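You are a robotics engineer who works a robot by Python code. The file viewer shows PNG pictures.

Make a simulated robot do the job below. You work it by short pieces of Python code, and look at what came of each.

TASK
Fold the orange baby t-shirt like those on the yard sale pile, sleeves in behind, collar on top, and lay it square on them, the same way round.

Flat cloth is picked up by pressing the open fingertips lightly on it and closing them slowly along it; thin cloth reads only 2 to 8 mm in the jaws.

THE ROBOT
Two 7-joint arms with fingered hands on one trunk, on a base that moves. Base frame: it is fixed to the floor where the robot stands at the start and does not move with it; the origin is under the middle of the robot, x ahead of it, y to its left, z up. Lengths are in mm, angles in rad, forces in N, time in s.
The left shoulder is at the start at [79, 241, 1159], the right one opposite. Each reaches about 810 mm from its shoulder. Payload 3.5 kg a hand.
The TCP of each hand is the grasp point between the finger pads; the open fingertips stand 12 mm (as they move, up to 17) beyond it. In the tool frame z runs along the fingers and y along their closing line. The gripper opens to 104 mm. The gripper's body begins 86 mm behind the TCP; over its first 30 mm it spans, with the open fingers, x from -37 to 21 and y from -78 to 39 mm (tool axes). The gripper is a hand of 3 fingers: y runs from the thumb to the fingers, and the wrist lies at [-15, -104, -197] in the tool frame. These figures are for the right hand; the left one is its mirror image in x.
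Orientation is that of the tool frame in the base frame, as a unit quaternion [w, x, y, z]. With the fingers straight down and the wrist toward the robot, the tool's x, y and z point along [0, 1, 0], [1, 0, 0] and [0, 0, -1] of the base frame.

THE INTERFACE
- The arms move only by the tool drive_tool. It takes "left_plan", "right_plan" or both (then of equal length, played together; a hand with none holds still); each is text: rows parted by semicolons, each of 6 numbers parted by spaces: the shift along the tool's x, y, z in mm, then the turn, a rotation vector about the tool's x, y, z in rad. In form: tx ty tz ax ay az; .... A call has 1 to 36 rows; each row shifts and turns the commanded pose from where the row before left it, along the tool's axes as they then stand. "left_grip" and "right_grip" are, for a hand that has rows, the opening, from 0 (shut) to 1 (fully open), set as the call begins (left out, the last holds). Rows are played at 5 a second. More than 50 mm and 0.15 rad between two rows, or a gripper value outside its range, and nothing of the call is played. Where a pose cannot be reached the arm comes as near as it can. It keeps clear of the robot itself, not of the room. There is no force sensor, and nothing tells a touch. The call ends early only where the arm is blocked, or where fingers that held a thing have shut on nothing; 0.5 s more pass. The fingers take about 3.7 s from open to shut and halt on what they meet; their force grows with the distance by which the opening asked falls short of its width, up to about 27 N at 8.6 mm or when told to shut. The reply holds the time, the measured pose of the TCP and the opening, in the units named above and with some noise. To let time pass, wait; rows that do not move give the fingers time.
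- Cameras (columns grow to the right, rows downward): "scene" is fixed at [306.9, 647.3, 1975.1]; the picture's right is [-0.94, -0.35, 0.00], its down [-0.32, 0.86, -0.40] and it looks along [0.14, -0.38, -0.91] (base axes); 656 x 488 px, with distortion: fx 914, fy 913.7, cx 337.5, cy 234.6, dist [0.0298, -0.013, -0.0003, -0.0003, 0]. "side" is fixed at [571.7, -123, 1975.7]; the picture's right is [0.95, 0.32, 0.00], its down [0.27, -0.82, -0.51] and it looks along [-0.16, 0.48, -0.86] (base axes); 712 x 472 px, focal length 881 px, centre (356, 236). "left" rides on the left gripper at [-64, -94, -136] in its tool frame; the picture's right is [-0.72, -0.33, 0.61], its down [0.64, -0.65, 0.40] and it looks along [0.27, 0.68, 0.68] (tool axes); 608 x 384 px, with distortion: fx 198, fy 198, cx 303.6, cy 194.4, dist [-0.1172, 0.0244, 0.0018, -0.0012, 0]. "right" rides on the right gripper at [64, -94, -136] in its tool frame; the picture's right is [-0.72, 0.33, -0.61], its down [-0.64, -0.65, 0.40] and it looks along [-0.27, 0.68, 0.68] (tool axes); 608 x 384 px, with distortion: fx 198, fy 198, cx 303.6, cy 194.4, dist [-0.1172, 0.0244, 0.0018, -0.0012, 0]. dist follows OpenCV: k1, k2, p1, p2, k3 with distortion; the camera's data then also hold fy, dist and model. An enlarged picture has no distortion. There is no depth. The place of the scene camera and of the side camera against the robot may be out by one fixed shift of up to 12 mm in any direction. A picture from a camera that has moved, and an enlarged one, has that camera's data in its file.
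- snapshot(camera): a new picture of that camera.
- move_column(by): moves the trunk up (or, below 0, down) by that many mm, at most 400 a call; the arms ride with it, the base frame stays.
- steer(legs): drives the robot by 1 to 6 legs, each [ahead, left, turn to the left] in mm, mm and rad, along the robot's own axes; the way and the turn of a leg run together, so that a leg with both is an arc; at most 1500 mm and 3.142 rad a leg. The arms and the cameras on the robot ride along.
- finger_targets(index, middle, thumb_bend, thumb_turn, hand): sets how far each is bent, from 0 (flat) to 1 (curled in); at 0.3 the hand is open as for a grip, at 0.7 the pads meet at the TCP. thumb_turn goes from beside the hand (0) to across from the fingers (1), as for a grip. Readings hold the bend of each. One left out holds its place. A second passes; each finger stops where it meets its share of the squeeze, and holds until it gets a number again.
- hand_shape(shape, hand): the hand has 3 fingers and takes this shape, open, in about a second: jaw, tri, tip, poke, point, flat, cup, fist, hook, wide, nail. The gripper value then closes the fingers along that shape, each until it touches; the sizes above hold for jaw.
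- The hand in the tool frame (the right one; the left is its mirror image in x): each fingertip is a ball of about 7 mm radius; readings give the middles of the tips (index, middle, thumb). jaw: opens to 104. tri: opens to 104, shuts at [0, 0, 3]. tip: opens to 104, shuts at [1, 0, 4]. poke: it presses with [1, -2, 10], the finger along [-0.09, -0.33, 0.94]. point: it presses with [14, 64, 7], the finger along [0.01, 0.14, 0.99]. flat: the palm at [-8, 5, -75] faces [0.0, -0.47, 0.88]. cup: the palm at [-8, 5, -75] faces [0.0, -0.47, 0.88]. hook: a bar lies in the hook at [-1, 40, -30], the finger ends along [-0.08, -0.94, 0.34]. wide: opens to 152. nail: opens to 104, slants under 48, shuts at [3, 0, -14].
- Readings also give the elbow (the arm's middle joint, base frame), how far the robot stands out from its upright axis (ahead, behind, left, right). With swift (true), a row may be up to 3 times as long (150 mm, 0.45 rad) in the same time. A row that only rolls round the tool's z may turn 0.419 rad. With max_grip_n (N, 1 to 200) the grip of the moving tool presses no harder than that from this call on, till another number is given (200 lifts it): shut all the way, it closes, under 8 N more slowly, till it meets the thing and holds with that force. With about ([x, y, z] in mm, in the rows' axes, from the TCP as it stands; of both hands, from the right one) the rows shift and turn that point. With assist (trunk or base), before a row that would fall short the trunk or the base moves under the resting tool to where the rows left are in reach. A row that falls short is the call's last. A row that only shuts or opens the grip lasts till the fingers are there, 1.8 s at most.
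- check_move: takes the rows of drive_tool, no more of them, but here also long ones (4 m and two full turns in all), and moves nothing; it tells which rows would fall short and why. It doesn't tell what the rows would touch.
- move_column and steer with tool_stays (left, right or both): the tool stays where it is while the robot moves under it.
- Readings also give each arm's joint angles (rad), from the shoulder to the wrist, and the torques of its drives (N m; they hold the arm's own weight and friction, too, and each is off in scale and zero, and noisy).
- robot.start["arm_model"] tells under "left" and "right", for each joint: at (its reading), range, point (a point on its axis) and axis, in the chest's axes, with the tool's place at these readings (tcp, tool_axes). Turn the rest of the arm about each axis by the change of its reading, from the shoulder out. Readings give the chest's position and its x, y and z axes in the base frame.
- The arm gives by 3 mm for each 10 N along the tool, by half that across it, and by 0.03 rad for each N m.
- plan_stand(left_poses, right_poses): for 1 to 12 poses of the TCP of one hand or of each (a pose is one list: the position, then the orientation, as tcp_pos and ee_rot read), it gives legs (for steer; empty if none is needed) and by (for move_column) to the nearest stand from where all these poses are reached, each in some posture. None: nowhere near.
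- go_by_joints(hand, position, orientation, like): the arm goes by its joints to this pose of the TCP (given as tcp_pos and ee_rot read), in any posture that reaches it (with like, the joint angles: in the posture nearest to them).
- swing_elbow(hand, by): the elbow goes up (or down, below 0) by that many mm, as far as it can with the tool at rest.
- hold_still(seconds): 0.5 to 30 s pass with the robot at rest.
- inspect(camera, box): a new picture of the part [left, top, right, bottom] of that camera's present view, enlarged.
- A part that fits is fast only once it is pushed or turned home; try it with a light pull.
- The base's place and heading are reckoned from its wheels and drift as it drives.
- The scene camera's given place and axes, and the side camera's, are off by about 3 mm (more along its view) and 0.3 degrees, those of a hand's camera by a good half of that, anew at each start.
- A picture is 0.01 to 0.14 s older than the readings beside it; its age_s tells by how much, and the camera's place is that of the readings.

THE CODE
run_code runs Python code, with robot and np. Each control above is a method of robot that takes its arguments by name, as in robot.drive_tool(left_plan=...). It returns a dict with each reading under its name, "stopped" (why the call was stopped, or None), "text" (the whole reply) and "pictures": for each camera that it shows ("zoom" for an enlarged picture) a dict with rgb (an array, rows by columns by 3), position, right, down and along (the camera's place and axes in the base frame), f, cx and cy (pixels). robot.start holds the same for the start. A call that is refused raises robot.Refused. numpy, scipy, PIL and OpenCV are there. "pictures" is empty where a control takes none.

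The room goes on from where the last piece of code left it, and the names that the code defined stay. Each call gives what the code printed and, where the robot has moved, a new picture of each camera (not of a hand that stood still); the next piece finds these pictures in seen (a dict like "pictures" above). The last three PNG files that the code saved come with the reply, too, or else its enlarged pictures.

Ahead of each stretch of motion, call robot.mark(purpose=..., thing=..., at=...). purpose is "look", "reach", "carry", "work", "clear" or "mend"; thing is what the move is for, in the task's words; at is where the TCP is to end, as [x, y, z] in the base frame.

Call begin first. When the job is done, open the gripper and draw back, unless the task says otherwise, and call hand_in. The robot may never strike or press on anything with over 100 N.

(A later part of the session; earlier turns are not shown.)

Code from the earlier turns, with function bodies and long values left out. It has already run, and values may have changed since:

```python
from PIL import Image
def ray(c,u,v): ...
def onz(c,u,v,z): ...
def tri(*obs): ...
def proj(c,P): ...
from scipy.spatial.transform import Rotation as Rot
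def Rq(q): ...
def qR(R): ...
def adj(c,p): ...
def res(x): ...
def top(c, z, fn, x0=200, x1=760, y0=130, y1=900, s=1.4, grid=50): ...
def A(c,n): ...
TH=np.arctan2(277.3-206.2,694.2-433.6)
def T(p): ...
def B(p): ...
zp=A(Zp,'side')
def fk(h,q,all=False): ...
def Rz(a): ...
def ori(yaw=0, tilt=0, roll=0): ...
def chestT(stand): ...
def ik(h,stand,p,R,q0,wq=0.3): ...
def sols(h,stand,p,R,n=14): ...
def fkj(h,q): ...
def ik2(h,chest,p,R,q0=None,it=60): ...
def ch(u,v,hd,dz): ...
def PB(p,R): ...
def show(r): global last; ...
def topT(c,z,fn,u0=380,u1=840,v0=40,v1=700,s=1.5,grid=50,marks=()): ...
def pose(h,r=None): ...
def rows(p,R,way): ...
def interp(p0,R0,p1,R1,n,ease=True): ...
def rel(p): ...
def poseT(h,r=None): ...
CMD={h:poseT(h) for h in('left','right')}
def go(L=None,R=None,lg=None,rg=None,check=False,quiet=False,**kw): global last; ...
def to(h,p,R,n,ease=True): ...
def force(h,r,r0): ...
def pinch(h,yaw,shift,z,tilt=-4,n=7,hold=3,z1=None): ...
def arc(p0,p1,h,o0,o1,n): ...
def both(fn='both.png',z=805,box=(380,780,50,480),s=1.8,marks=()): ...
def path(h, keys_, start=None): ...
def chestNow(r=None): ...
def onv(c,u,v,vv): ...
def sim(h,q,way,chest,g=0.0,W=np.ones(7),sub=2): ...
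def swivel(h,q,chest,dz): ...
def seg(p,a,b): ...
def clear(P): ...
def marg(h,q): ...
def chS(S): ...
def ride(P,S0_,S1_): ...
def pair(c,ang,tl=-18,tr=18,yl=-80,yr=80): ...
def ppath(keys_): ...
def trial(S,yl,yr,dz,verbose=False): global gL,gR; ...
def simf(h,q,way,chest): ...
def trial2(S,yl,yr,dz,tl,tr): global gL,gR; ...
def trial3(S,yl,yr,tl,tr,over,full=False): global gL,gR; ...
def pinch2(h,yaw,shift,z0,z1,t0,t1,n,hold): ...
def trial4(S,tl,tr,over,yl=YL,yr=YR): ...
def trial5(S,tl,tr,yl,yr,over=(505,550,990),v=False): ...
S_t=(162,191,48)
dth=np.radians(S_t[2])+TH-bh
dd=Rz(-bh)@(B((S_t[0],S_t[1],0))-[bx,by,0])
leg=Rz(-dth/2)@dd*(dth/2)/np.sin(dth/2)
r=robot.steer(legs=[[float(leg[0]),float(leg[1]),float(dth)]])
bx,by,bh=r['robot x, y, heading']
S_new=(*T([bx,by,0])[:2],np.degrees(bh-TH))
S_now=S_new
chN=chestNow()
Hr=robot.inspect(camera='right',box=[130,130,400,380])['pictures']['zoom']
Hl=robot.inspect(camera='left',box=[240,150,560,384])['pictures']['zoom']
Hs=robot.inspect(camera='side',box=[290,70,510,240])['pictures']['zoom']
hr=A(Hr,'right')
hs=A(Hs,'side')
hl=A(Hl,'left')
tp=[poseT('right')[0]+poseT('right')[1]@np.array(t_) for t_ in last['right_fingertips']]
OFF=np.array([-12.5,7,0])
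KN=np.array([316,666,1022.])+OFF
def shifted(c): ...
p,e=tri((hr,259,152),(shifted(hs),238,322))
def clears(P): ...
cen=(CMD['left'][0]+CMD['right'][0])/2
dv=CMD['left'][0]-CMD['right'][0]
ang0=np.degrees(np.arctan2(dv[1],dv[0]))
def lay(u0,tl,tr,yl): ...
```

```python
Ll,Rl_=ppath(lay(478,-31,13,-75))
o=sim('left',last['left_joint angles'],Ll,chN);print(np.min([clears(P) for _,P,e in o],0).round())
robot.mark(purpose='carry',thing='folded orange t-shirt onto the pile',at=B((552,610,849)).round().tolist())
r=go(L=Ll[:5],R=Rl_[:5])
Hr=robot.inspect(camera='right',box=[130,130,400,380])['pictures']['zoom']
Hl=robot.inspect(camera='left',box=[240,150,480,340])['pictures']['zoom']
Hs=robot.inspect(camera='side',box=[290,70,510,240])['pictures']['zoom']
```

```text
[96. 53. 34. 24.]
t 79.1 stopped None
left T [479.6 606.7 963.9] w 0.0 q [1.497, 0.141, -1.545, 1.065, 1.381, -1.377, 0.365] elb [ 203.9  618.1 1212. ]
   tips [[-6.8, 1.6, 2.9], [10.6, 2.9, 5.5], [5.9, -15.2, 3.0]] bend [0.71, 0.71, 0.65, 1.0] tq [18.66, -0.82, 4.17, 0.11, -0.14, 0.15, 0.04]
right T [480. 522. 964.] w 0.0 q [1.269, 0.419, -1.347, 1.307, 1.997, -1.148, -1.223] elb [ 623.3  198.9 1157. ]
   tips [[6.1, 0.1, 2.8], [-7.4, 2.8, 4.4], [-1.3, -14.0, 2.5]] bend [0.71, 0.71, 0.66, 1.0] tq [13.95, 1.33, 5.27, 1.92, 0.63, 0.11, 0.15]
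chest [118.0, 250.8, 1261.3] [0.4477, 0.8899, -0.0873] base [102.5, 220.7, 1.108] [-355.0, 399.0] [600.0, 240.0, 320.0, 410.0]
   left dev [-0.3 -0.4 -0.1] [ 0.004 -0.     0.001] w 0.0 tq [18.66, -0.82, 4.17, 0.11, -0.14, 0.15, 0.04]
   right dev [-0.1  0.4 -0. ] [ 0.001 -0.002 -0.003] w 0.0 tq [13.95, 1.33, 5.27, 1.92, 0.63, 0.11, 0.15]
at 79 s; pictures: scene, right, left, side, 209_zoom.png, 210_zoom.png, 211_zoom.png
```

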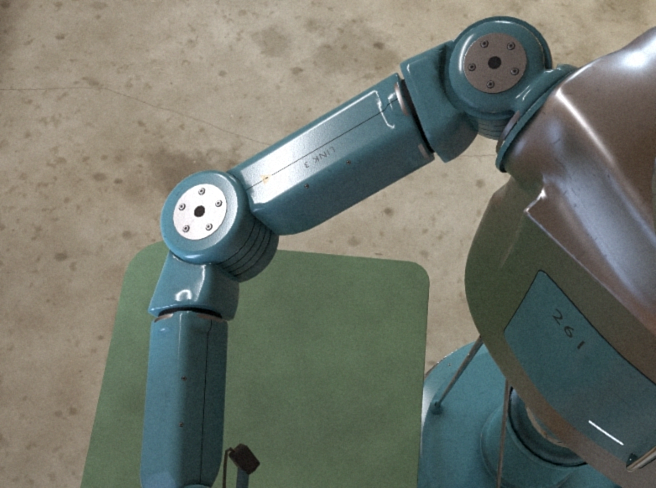

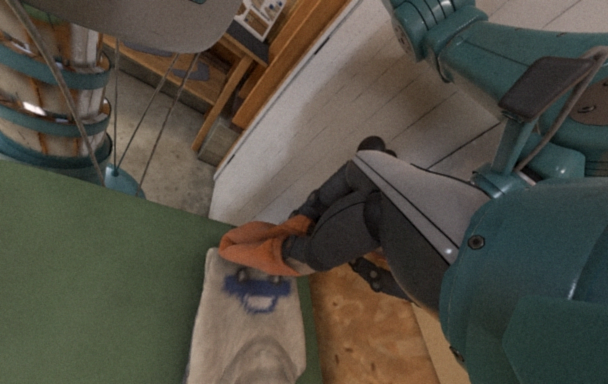

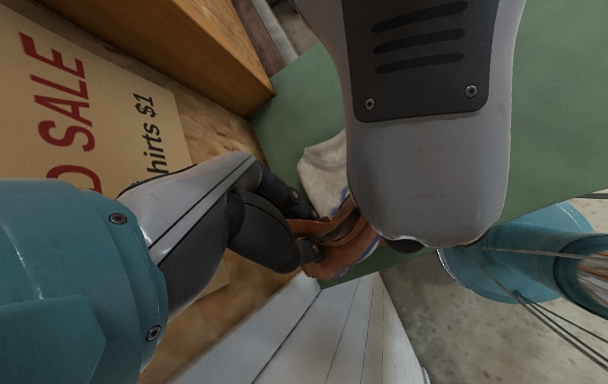

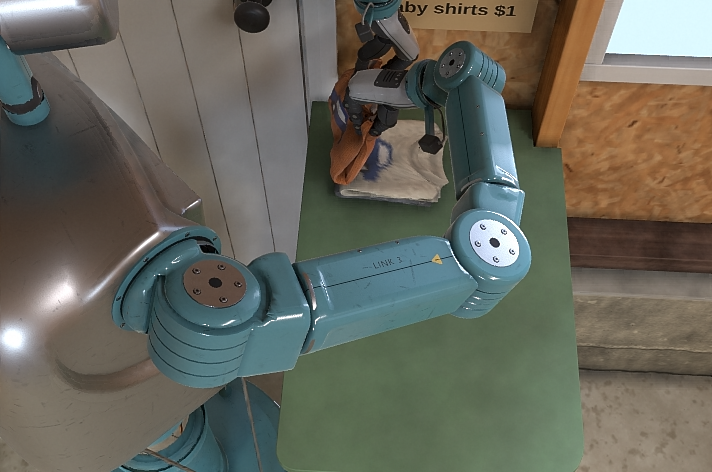

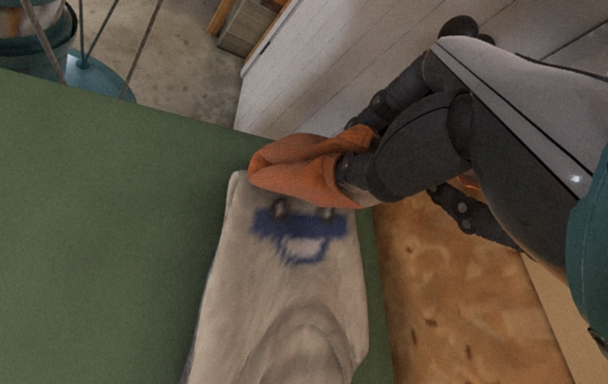

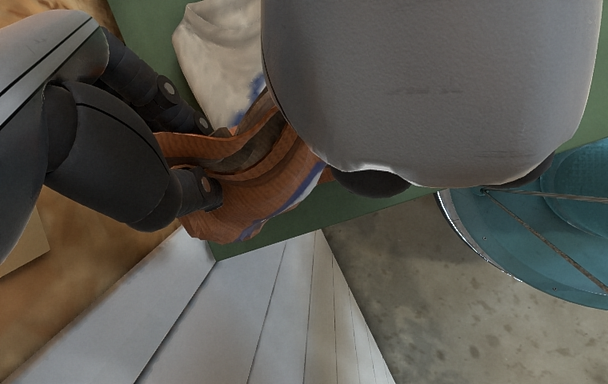

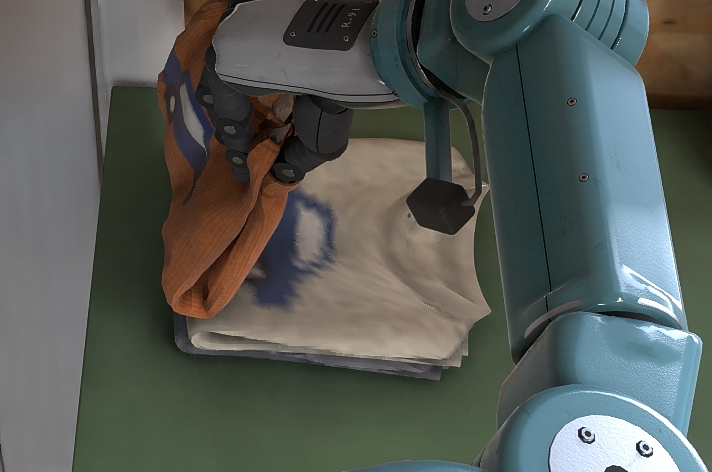

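```python
hr=A(Hr,'right');hs=shifted(A(Hs,'side'));hl=A(Hl,'left')
p,e=tri((hr,249,172),(hs,190,312));print('near corner',T(p),e)
p,e=tri((hr,279,207),(hs,259,271));print('pile wheel',T(p),e,'expected',np.array([487,537,833])+OFF)
print('pile corner',T(onz(hr,233,174,828)),T(onz(hs,192,340,828)))
print('pile +v side',T(onz(hr,368,340,829)),T(onz(hr,357,230,829)),T(onz(hl,173,38,829)),T(onz(hl,200,112,829)))
print('pile -v side',T(onz(hr,226,215,829)),T(onz(hr,196,340,829)))
for z in(850,865,880): print(z,T(onz(hl,200,238,z)),T(onz(hs,159,85,z)))
```

```text
near corner [443.8 508.8 833.5] [4.3, 4.3]
pile wheel [479.8 532.3 848.2] [0.9, 0.9] expected [474.5 544.  833. ]
pile corner [449.4 492.9 828. ] [443.5 498.  828. ]
pile +v side [581.4 642.2 829. ] [487. 640. 829.] [587.6 639.3 829. ] [513.9 642.7 829. ]
pile -v side [485.7 493.9 829. ] [563.6 491.5 829. ]
850 [416.1 677.9 850. ] [413.8 662.3 850. ]
865 [419.7 670.5 865. ] [415.  650.1 865. ]
880 [423.3 663.1 880. ] [416.3 637.9 880. ]
at 79 s; pictures: none, as the robot has not moved
```

```python
cen=(CMD['left'][0]+CMD['right'][0])/2
K=[(cen,90.37,-29.7,11.7,-75,66,0),((474,560,952),88.5,-31,15,-74,68,2),((477,560,938),88.5,-31,15,-74,68,2),((497,562,914),89,-27,14,-75,68,3),((522,564,888),89.5,-22,12,-75,69,3),((541,565,866),90,-18,10,-75,69,3)]
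Ll,Rl_=ppath(K)
o=sim('left',last['left_joint angles'],Ll,chN);print(np.min([clears(P) for _,P,e in o],0).round())
t=robot.check_move(left_plan=rows(*CMD['left'],Ll),right_plan=rows(*CMD['right'],Rl_))['text'];print(t[:100])
if t.startswith('every row'):
    r=go(L=Ll,R=Rl_)
    Hr=robot.inspect(camera='right',box=[130,130,400,380])['pictures']['zoom']
    Hl=robot.inspect(camera='left',box=[240,150,520,384])['pictures']['zoom']
    Hs=robot.inspect(camera='side',box=[290,70,510,240])['pictures']['zoom']
```

```text
[97. 59. 38. 30.]
every row is in reach
left fingertips at the last pose, as now bent (base frame): [[366.0, 723.0, 86
t 82.6 stopped None
left T [540.3 607.8 866.1] w 0.0 q [1.311, -0.03, -1.552, 0.735, 1.227, -1.011, 0.248] elb [ 231.5  571.2 1158. ]
   tips [[-7.5, 1.0, 4.3], [11.0, 2.6, 5.6], [5.9, -15.2, 3.0]] bend [0.71, 0.7, 0.65, 1.0] tq [18.19, -1.19, 2.98, 0.97, -0.13, 0.37, 0.08]
right T [540.7 522.7 866.1] w 0.0 q [1.169, 0.227, -1.302, 0.709, 2.002, -1.314, -1.693] elb [ 582.   237.2 1124.9]
   tips [[6.1, 0.1, 2.8], [-7.4, 2.8, 4.4], [-1.3, -14.0, 2.5]] bend [0.71, 0.71, 0.66, 1.0] tq [14.86, 1.13, 3.43, 2.01, 0.53, -0.14, 0.12]
chest [117.9, 250.8, 1261.3] [0.4477, 0.8899, -0.0873] base [102.5, 220.7, 1.108] [-355.0, 399.0] [640.0, 240.0, 300.0, 350.0]
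   left dev [-0.9  0.1  0.1] [ 0.002 -0.002 -0.003] w 0.0 tq [18.19, -1.19, 2.98, 0.97, -0.13, 0.37, 0.08]
   right dev [-0.1  0.4  0.1] [-0.002  0.005 -0.002] w 0.0 tq [14.86, 1.13, 3.43, 2.01, 0.53, -0.14, 0.12]
at 83 s; pictures: scene, right, left, side, 215_zoom.png, 216_zoom.png, 217_zoom.png
```

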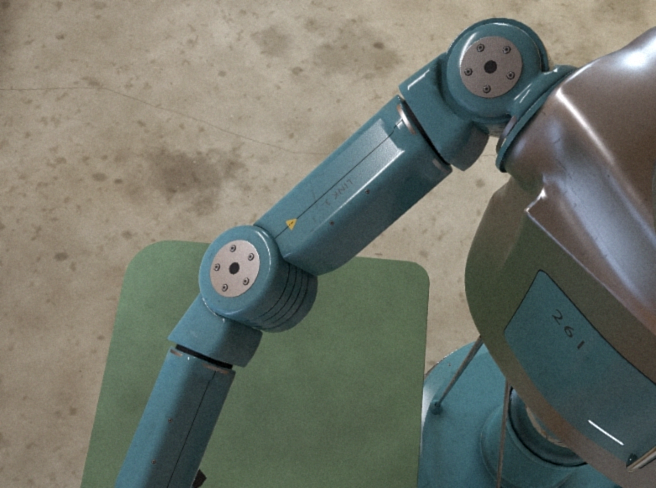

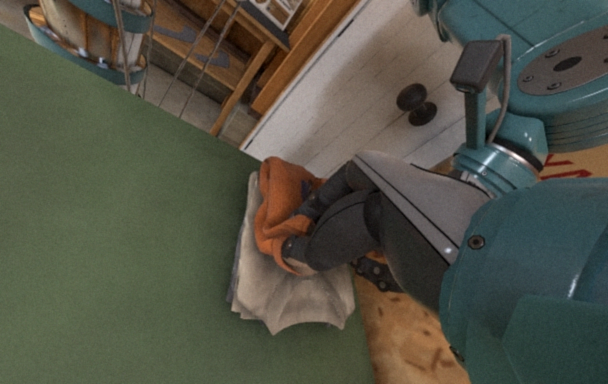

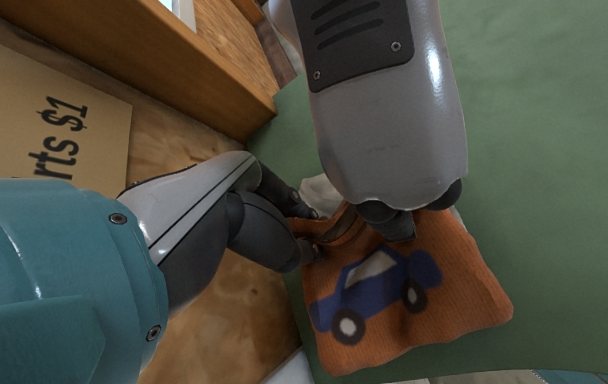

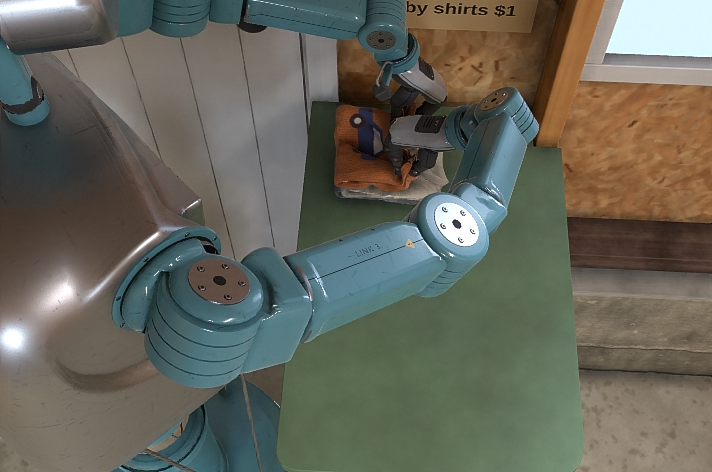

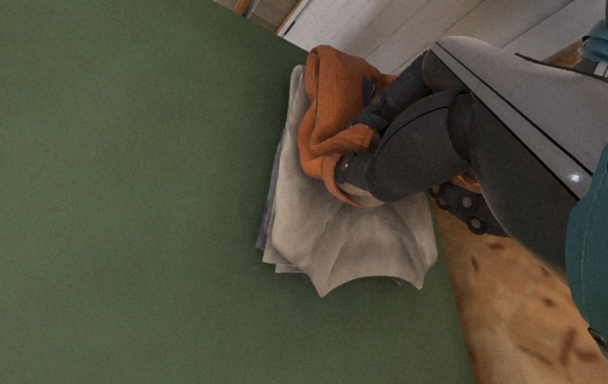

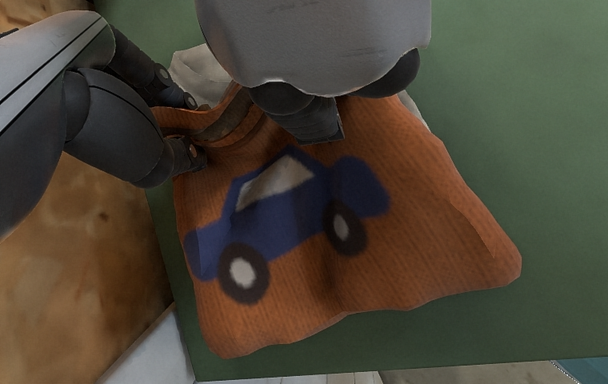

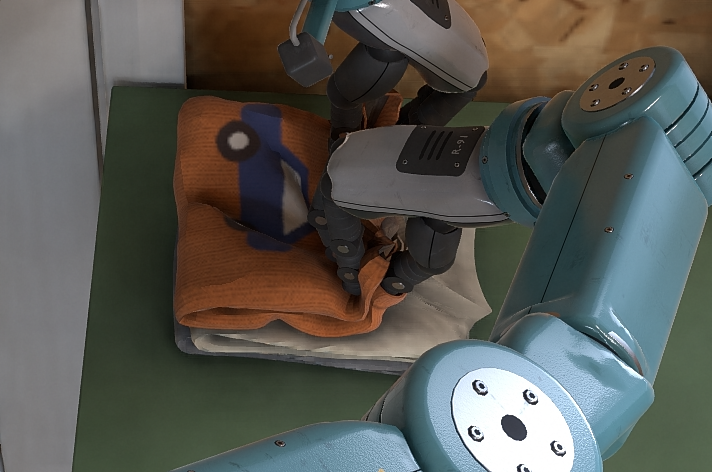

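```python
hr=A(Hr,'right');hs=shifted(A(Hs,'side'));hl=A(Hl,'left')
for n,o in {'near corner':[(hl,520,270),(hs,177,312),(hr,315,47)],'far corner':[(hl,218,356),(hs,183,101)],'wheel far':[(hl,242,273),(hs,239,141)],'wheel near':[(hl,340,226),(hr,368,88)]}.items():
    p,e=tri(*o);print(n,T(p),e)
PILE=np.array([[447,490],[447,630],[600,634],[622,604],[623,517],[600,485]])+OFF[:2]
Image.fromarray(np.hstack([topT(c,z,None,400,660,460,690,2.3,20,marks=PILE) for c,z in((hs,850),(hl,850),(hr,845))])).save('h.png')
```

```text
near corner [438.6 498.3 849.1] [3.3, 4.7, 1.7]
far corner [431.4 628.5 874. ] [2.6, 2.6]
wheel far [465.5 597.6 881.3] [1.4, 1.4]
wheel near [470.  548.8 859. ] [2.2, 2.2]
at 83 s; pictures: h.png
```

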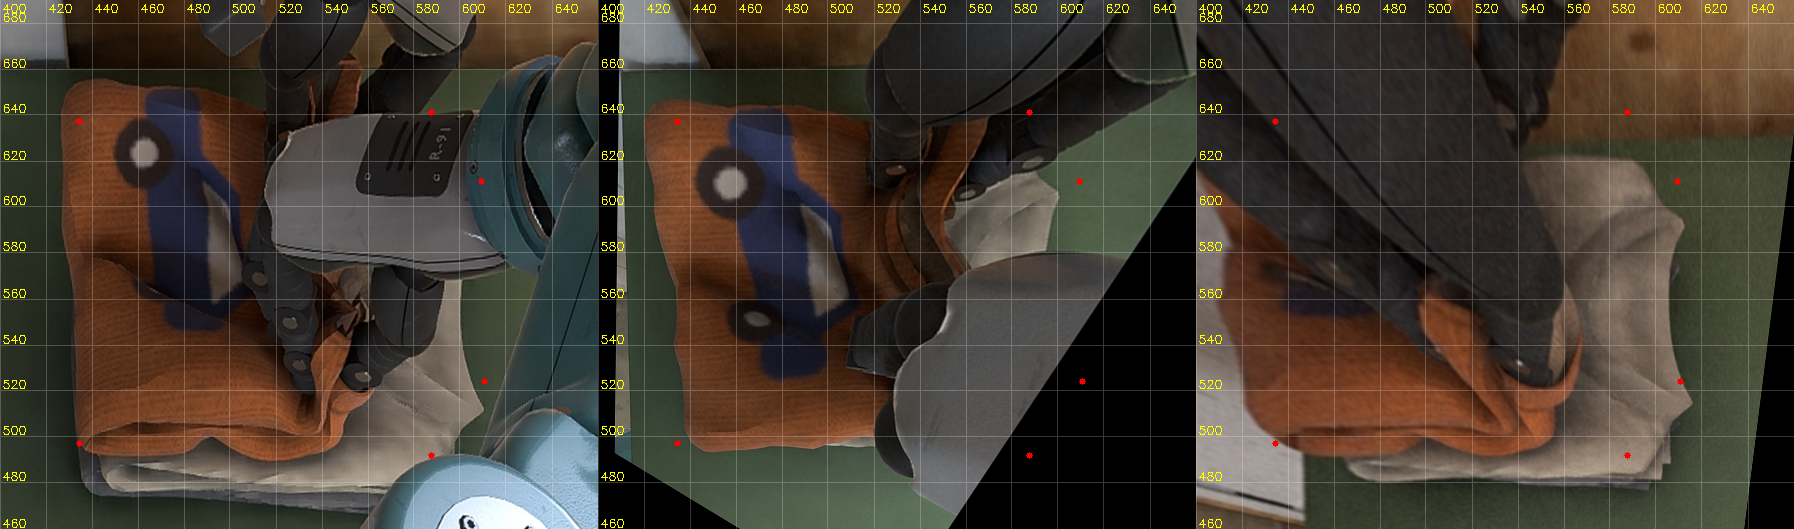

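```python
wL=path('left',[((550,611,851),(15,-13),4)]);wR=path('right',[((550,520,851),(160,9),4)])
wL2=path('left',[((569,615,853),(15,-3),5),((571,615,856),(15,0),2)],wL[-1]);wR2=path('right',[((569,514,853),(160,1),5),((571,513,856),(160,-2),2)],wR[-1])
wL3=path('left',[((578,613,876),(15,8),3),((622,611,876),(15,14),5)],wL2[-1]);wR3=path('right',[((578,516,876),(158,-8),3),((622,516,876),(155,-14),5)],wR2[-1])
o=sim('left',last['left_joint angles'],wL+wL2+wL3,chN);print(np.min([clears(P) for _,P,e in o],0).round(),[round(q[3],2) for q,P,e in o])
o=sim('right',last['right_joint angles'],wR+wR2+wR3,chN);print([round(q[3],2) for q,P,e in o])
t=robot.check_move(left_plan=rows(*CMD['left'],wL+wL2+wL3),right_plan=rows(*CMD['right'],wR+wR2+wR3))['text'];print(t)
```

```text
[82. 20. 47. 40.] [np.float64(0.73), np.float64(0.74), np.float64(0.75), np.float64(0.75), np.float64(0.79), np.float64(0.82), np.float64(0.84), np.float64(0.87), np.float64(0.89), np.float64(0.92), np.float64(0.96), np.float64(1.02), np.float64(1.08), np.float64(1.13), np.float64(1.09), np.float64(1.05), np.float64(1.01), np.float64(0.96), np.float64(0.91)]
[np.float64(0.69), np.float64(0.66), np.float64(0.62), np.float64(0.58), np.float64(0.61), np.float64(0.64), np.float64(0.66), np.float64(0.68), np.float64(0.7), np.float64(0.74), np.float64(0.77), np.float64(0.82), np.float64(0.86), np.float64(0.89), np.float64(0.87), np.float64(0.84), np.float64(0.8), np.float64(0.77), np.float64(0.73)]
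every row is in reach
left fingertips at the last pose, as now bent (base frame): [[445.0, 748.0, 872.0], [438.0, 765.0, 871.0], [424.0, 751.0, 869.0]]
right fingertips at the last pose, as now bent (base frame): [[464.0, 656.0, 873.0], [464.0, 669.0, 871.0], [479.0, 661.0, 876.0]]
at 83 s; pictures: scene, side
```

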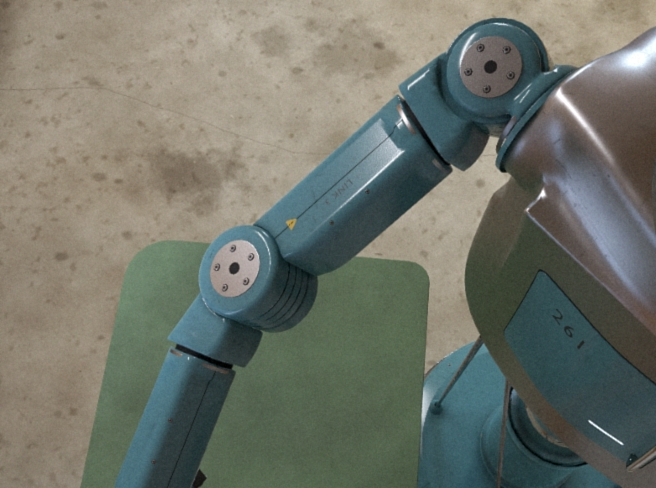

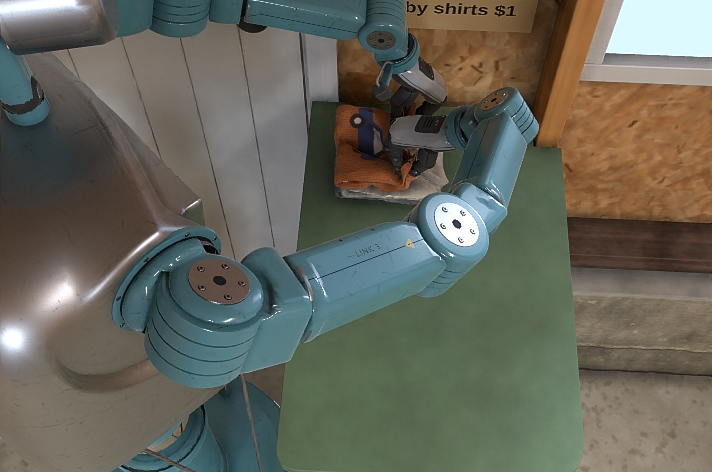

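```python
r=go(L=wL,R=wR,quiet=True)
wL2=path('left',[((576,617,854),(15,-5),8),((578,617,857),(15,-3),2)]);wR2=path('right',[((576,511,854),(160,3),8),((578,510,857),(160,1),2)])
robot.mark(purpose='clear',thing='folded orange t-shirt on the pile',at=B((578,617,857)).round().tolist())
r=go(L=wL2,R=wR2,lg=0.52,rg=0.52)
Hr=robot.inspect(camera='right',box=[170,100,420,350])['pictures']['zoom']
Hl=robot.inspect(camera='left',box=[240,150,560,384])['pictures']['zoom']
Hs=robot.inspect(camera='side',box=[310,80,500,220])['pictures']['zoom']
```

```text
left dev [-0.3 -0.9  0.8] [-0.002 -0.001  0.007] w 0.0 tq [18.24, -0.49, 2.83, 0.73, -0.33, 0.36, 0.04]
   right dev [-1.2  0.6  0.7] [ 0.     0.005 -0.002] w 0.0 tq [14.1, 1.42, 2.58, 1.55, 0.17, -0.33, 0.19]
t 87.1 stopped None
left T [577.6 616.4 857.4] w 54.2 q [1.279, 0.016, -1.611, 0.808, 1.1, -0.719, 0.389] elb [ 219.1  578.7 1147. ]
   tips [[-5.8, 34.0, 3.4], [11.6, 34.7, 4.0], [-0.2, -34.7, 3.0]] bend [0.49, 0.49, 0.5, 1.0] tq [18.86, -1.39, 3.59, 0.97, -0.07, 0.48, 0.08]
right T [578.3 510.9 857.1] w 54.2 q [1.23, 0.234, -1.415, 0.679, 1.96, -1.299, -1.693] elb [ 587.1  241.  1140. ]
   tips [[6.4, 34.0, 3.9], [-11.1, 34.3, 4.6], [-0.1, -34.6, 3.2]] bend [0.49, 0.49, 0.49, 1.0] tq [15.03, 0.75, 3.98, 1.38, 0.67, -0.2, 0.05]
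chest [118.0, 250.7, 1261.7] [0.4477, 0.8899, -0.0871] base [102.5, 220.7, 1.108] [-355.0, 399.0] [670.0, 240.0, 300.0, 350.0]
   left dev [-0.4 -0.6  0.4] [-0.002  0.005  0.004] w 54.2 tq [18.86, -1.39, 3.59, 0.97, -0.07, 0.48, 0.08]
   right dev [0.3 0.9 0.1] [-0.001  0.004 -0.004] w 54.2 tq [15.03, 0.75, 3.98, 1.38, 0.67, -0.2, 0.05]
at 89 s; pictures: scene, right, left, side, 223_zoom.png, 224_zoom.png, 225_zoom.png
```

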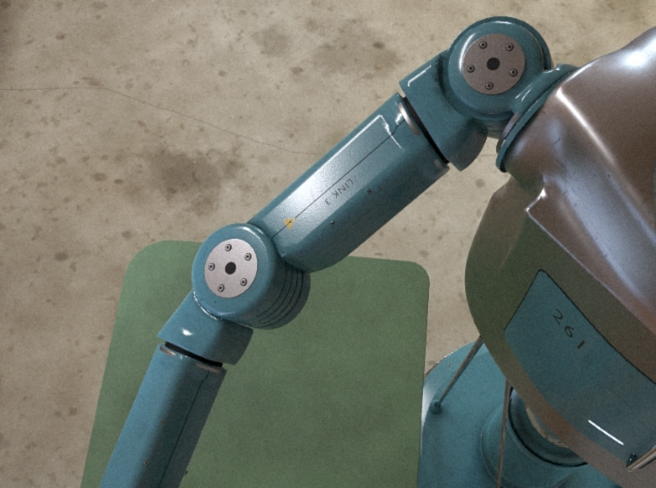

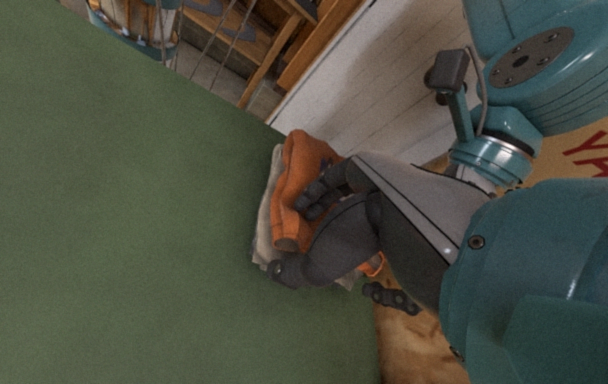

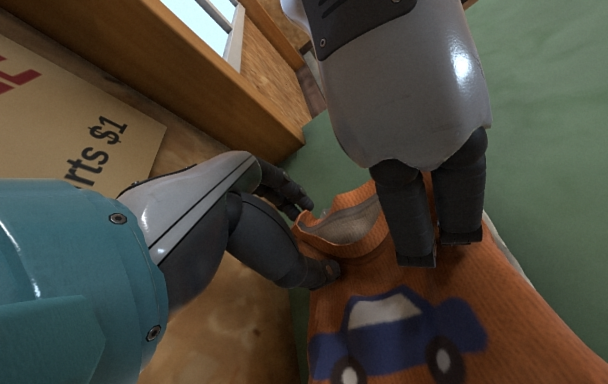

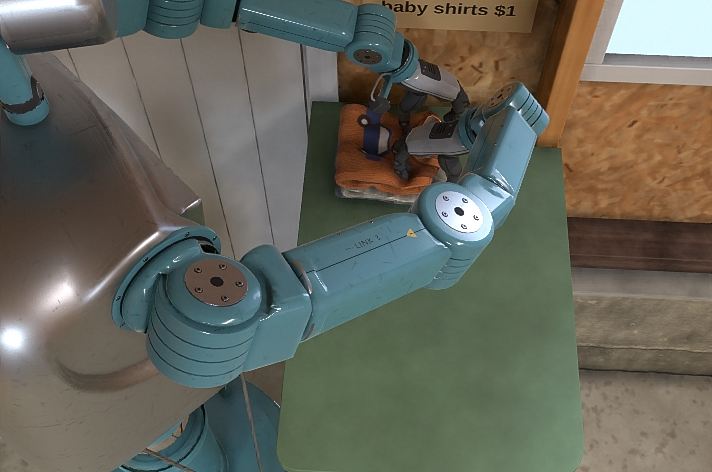

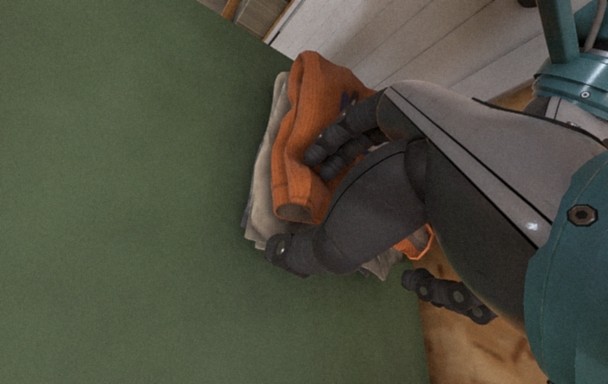

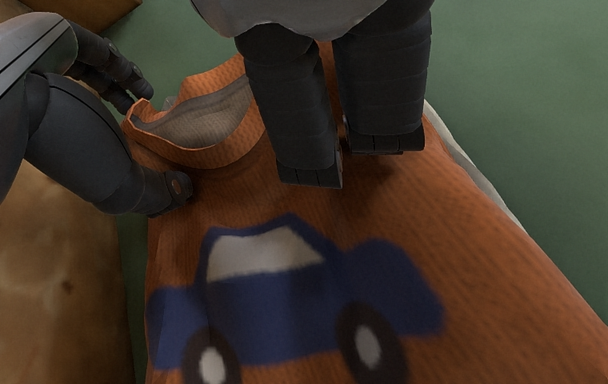

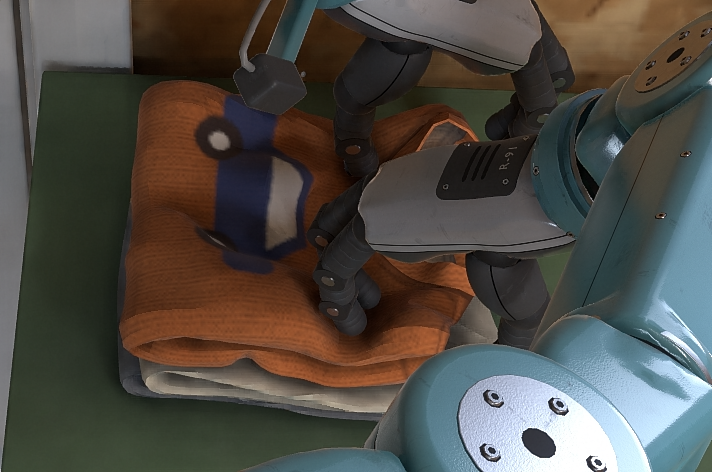

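```python
wL=path('left',[((579,616,900),(15,-8),3),((565,600,965),(15,-18),4),((560,590,985),(15,-20),2)])
wR=path('right',[((580,509,900),(158,0),3),((615,440,950),(135,0),4),((650,370,965),(120,0),2)])
o=sim('left',last['left_joint angles'],wL,chN);print(np.min([clears(P) for _,P,e in o],0).round())
t=robot.check_move(left_plan=rows(*CMD['left'],wL),right_plan=rows(*CMD['right'],wR))['text'];print(t[:200])
if t.startswith('every row'):
    robot.mark(purpose='clear',thing='folded orange t-shirt on the pile',at=B((560,590,985)).round().tolist())
    r=go(L=wL,R=wR)
    Hr=robot.inspect(camera='right',box=[170,100,420,350])['pictures']['zoom']
    Hl=robot.inspect(camera='left',box=[260,170,520,384])['pictures']['zoom']
    Hs=robot.inspect(camera='side',box=[310,85,480,220])['pictures']['zoom']
```

```text
[93. 48. 74. 41.]
every row is in reach
left fingertips at the last pose, as now bent (base frame): [[415.0, 727.0, 970.0], [407.0, 742.0, 969.0], [356.0, 699.0, 994.0]]
right fingertips at the last pose, as now bent (
t 96.6 stopped None
left T [560.2 590.7 985. ] w 54.2 q [1.518, -0.065, -1.487, 0.803, 1.316, -1.258, 0.305] elb [ 248.1  575.  1220. ]
   tips [[-5.8, 34.0, 3.4], [11.6, 34.7, 4.0], [-0.2, -34.7, 3.0]] bend [0.49, 0.49, 0.5, 1.0] tq [19.68, -1.53, 3.69, 0.36, 0.06, 0.32, 0.01]
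right T [650.2 370.8 964.4] w 54.2 q [1.309, 1.073, -1.428, 1.726, 1.824, -0.927, -0.78] elb [ 665.8   16.3 1205. ]
   tips [[6.4, 34.0, 3.9], [-11.1, 34.3, 4.6], [-0.1, -34.6, 3.2]] bend [0.49, 0.49, 0.49, 1.0] tq [11.46, 2.73, 5.72, 1.07, 0.52, 0.28, 0.1]
chest [118.1, 251.3, 1261.0] [0.4476, 0.8899, -0.0878] base [102.4, 220.8, 1.108] [-355.0, 399.0] [640.0, 240.0, 300.0, 560.0]
   left dev [0.2 0.7 0. ] [0.002 0.003 0.003] w 54.2 tq [19.68, -1.53, 3.69, 0.36, 0.06, 0.32, 0.01]
   right dev [ 0.2  0.8 -0.6] [ 0.    -0.     0.002] w 54.2 tq [11.46, 2.73, 5.72, 1.07, 0.52, 0.28, 0.1]
at 97 s; pictures: scene, right, left, side, 229_zoom.png, 230_zoom.png, 231_zoom.png
```

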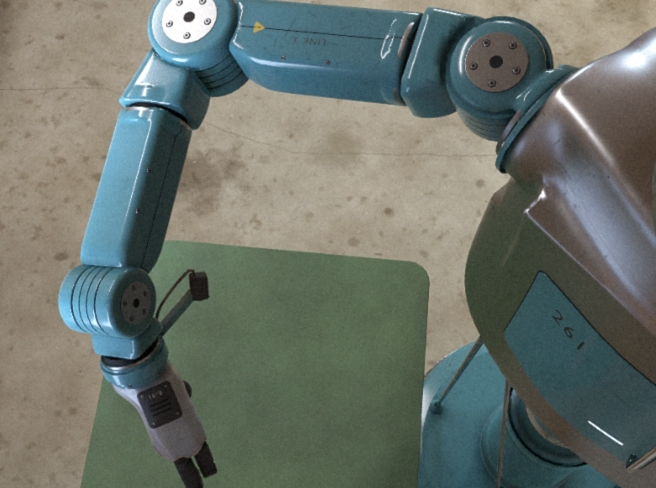

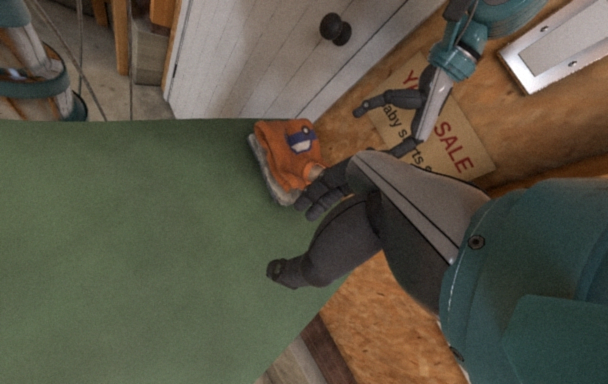

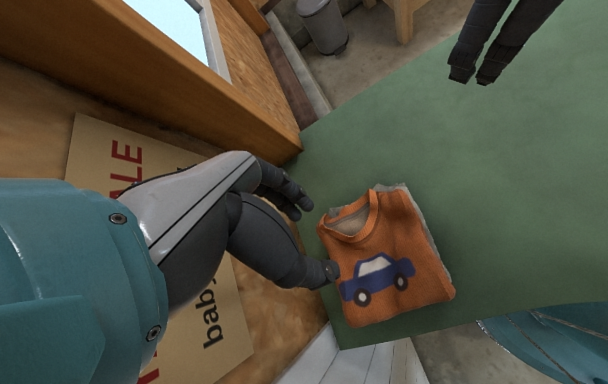

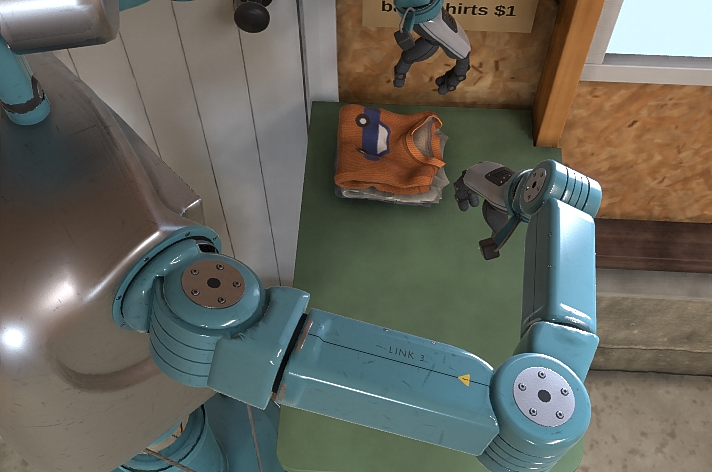

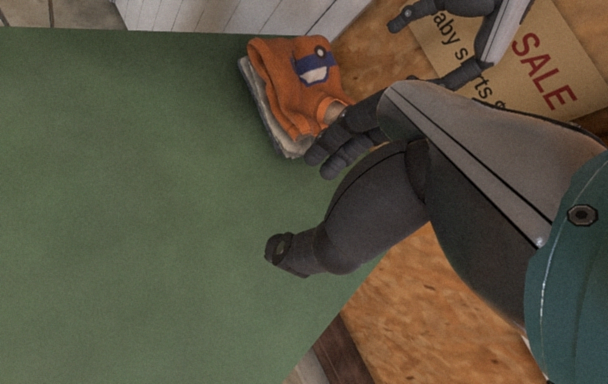

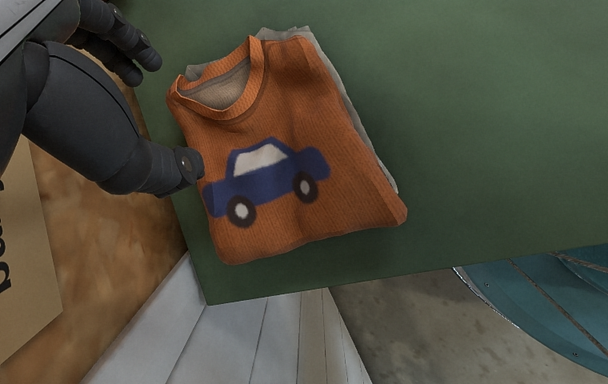

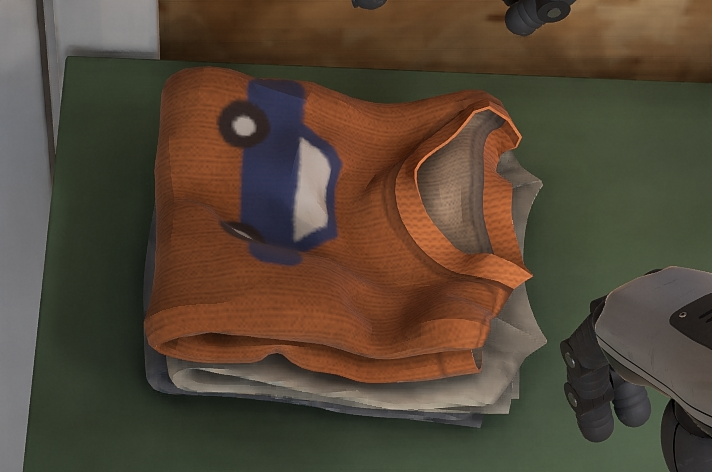

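```python
Hr=robot.inspect(camera='right',box=[235,105,345,215])['pictures']['zoom']
Hl=robot.inspect(camera='left',box=[305,170,470,340])['pictures']['zoom']
hr=A(Hr,'right');hs=shifted(A(Hs,'side'));hl=A(Hl,'left')
Image.fromarray(np.hstack([topT(c,z,None,400,660,460,690,2.6,20,marks=PILE) for c,z in((hs,855),(hl,855))])).save('h.png')
Image.fromarray(Hr['rgb']).save('hr.png');Image.fromarray(Hl['rgb']).save('hl.png')
```

```text
at 97 s; pictures: h.png, hr.png, hl.png
```

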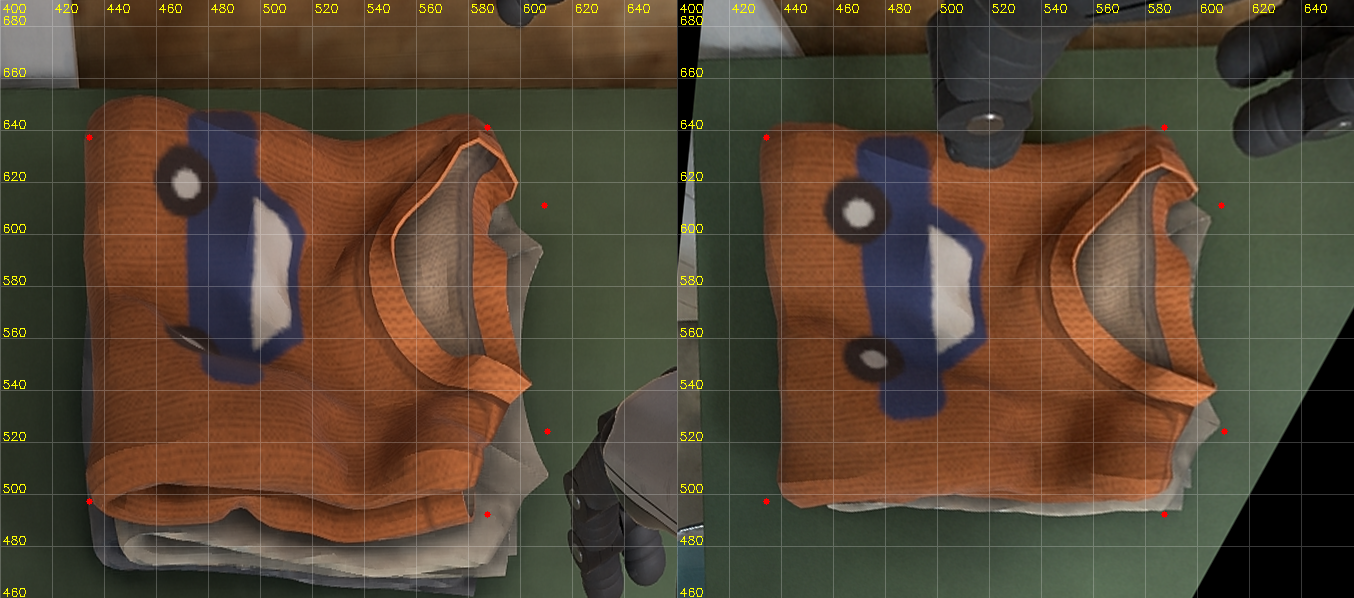

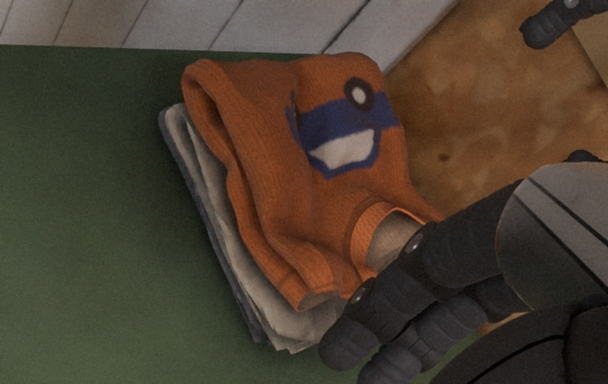

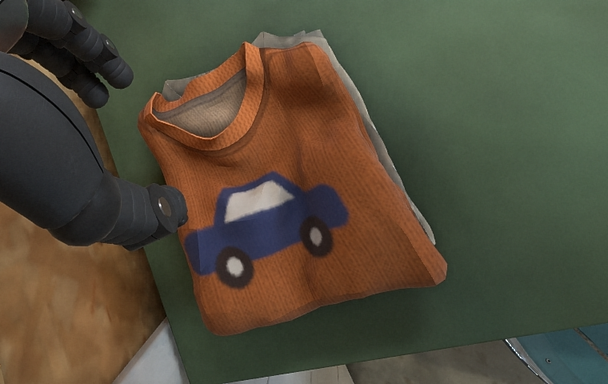

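```python
for n,o in {'wheel far':[(hl,235,266),(hr,359,96),(hs,244,125)],'wheel near':[(hl,316,237),(hs,243,233)],'window a':[(hl,224,222),(hr,373,130),(hs,300,138)],'window b':[(hl,294,198),(hr,309,152),(hs,295,241)],'collar near':[(hl,246,43),(hs,533,276)],'collar far':[(hl,157,93),(hs,521,138)],'near corner':[(hl,446,275),(hr,186,68),(hs,146,330)],'shoulder near':[(hl,318,44),(hr,333,287),(hs,483,343)]}.items():
    p,e=tri(*o);print(n,T(p),e)
# the pile itself, in the fixed camera, against its first picture
sw=A(Hs,'side')
for n,uv,uv0,z in [('beige collar -v',(546,343),(551,317),831),('beige collar +v',(543,182),(548,153),831),('grey corner',(481,427),(485,405),810),('grey fold',(150,385),(143,367),812)]:
    print(n,T(onz(sw,*uv,z)),T(onz(zp,*uv0,z)))
```

```text
wheel far [473.1 604.4 871.1] [1.6, 1.1, 2.5]
wheel near [475.8 551.2 864.6] [1.3, 1.3]
window a [498.6 600.  870.6] [1.1, 0.6, 1.6]
window b [498.9 555.6 852.9] [1.0, 1.0, 1.8]
collar near [604.6 539.7 858.7] [0.2, 0.2]
collar far [598.  614.6 860.7] [0.5, 0.5]
near corner [438.1 500.2 851.7] [3.8, 2.9, 6.3]
shoulder near [584.1 500.1 866.9] [1.2, 4.3, 3.2]
beige collar -v [625.1 515.9 831. ] [623.9 517.5 831. ]
beige collar +v [623.6 605.9 831. ] [622.4 605.9 831. ]
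grey corner [597.8 483.  810. ] [597.3 484.2 810. ]
grey fold [447.7 496.1 812. ] [448.  494.4 812. ]
at 97 s; pictures: none, as the robot has not moved
```

```python
wL=to('left',(500,490,1040),ori(25,-20),6);wR=to('right',(640,270,1020),ori(100,0),6)
o=sim('left',last['left_joint angles'],wL,chN);print(np.min([clears(P) for _,P,e in o],0).round(),min(marg('left',q) for q,P,e in o))
t=robot.check_move(left_plan=rows(*CMD['left'],wL),right_plan=rows(*CMD['right'],wR))['text'];print(t[:200])
if t.startswith('every row') and np.min([clears(P) for _,P,e in o])>25:
    robot.mark(purpose='clear',thing='folded orange t-shirt on the pile',at=B((500,490,1040)).round().tolist())
    r=go(L=wL,R=wR,lg=1,rg=1)
    a=robot.inspect(camera='side',box=[310,85,480,220])
    b=robot.inspect(camera='right',box=[220,90,360,210])
```

```text
[139. 136.  41.  68.] 0.38359902090930714
every row is in reach
left fingertips at the last pose, as now bent (base frame): [[381.0, 619.0, 1025.0], [371.0, 633.0, 1024.0], [328.0, 582.0, 1049.0]]
right fingertips at the last pose, as now ben
t 98.3 stopped None
left T [ 499.7  489.2 1040.7] w 101.5 q [1.616, 0.105, -1.513, 1.504, 1.278, -1.459, 1.005] elb [ 214.9  613.  1249. ]
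   tips [[-5.5, 59.7, 3.0], [10.8, 58.0, 3.8], [0.1, -60.2, 2.4]] bend [0.31, 0.3, 0.3, 0.97] tq [16.95, -0.35, 5.18, 0.16, -0.28, 0.16, 0.07]
right T [ 640.   270.6 1020.2] w 97.6 q [1.335, 1.52, -1.396, 2.171, 1.679, -0.834, -0.342] elb [ 623.7 -103.8 1251. ]
   tips [[5.6, 57.2, 2.8], [-11.4, 59.3, 3.7], [-0.8, -59.4, 1.7]] bend [0.31, 0.3, 0.34, 0.97] tq [6.8, 3.48, 5.73, 0.6, 0.39, 0.39, 0.0]
chest [117.9, 250.6, 1261.7] [0.4477, 0.8899, -0.087] base [102.4, 220.7, 1.108] [-355.0, 399.0] [540.0, 240.0, 310.0, 600.0]
   left dev [-0.3 -0.8  0.7] [-0.002 -0.001  0.001] w 101.5 tq [16.95, -0.35, 5.18, 0.16, -0.28, 0.16, 0.07]
   right dev [-0.   0.6  0.2] [0.004 0.002 0.001] w 97.6 tq [6.8, 3.48, 5.73, 0.6, 0.39, 0.39, 0.0]
at 100 s; pictures: scene, right, left, side, 237_zoom.png, 238_zoom.png
```

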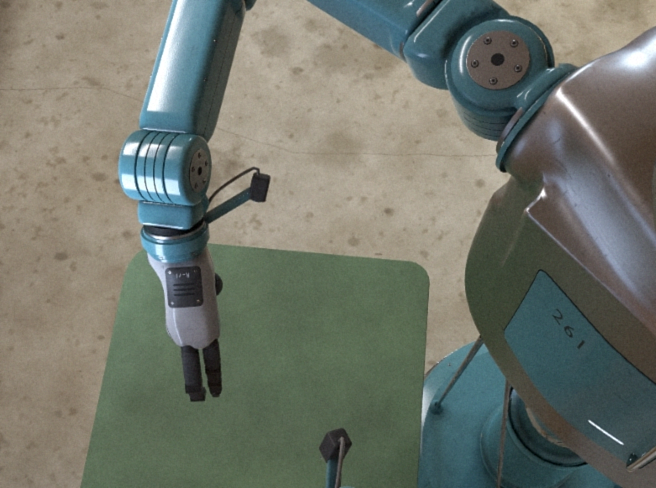

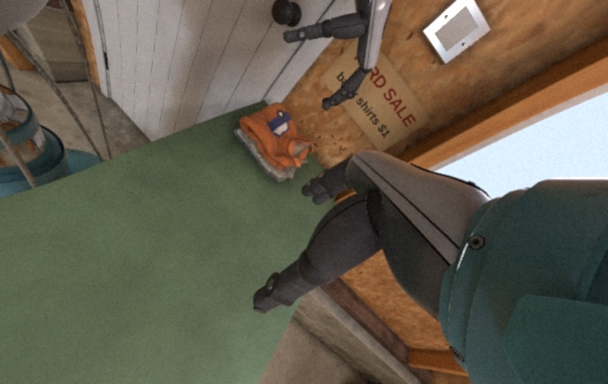

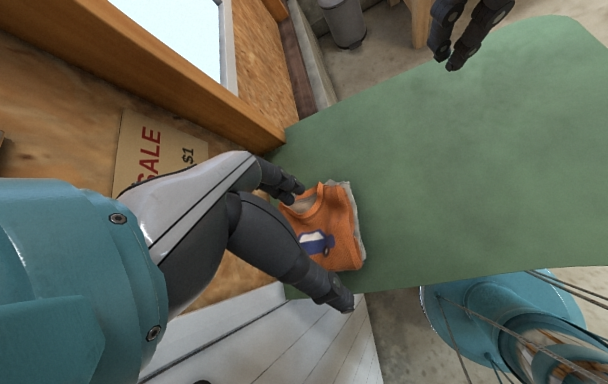

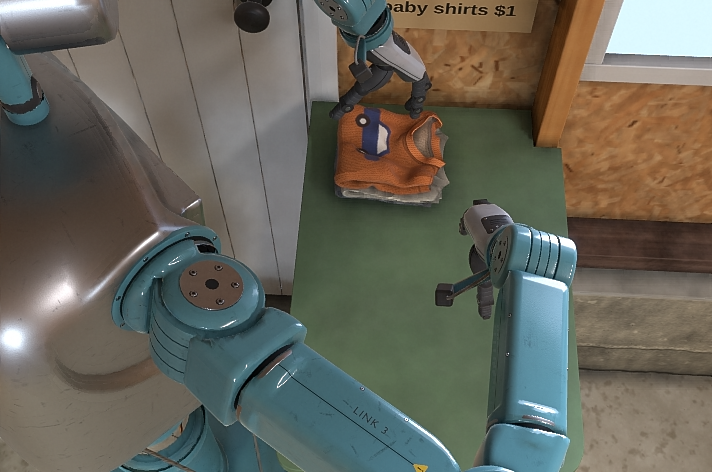

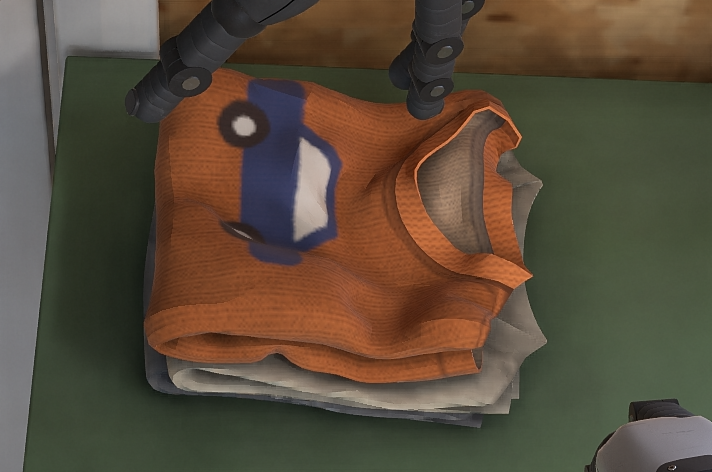

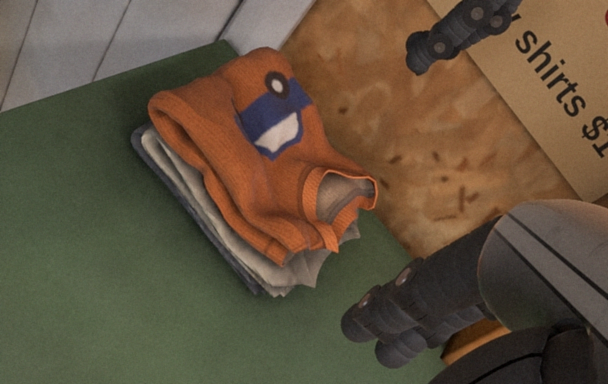

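Request:
hand_in()

```text
Handed in.
```

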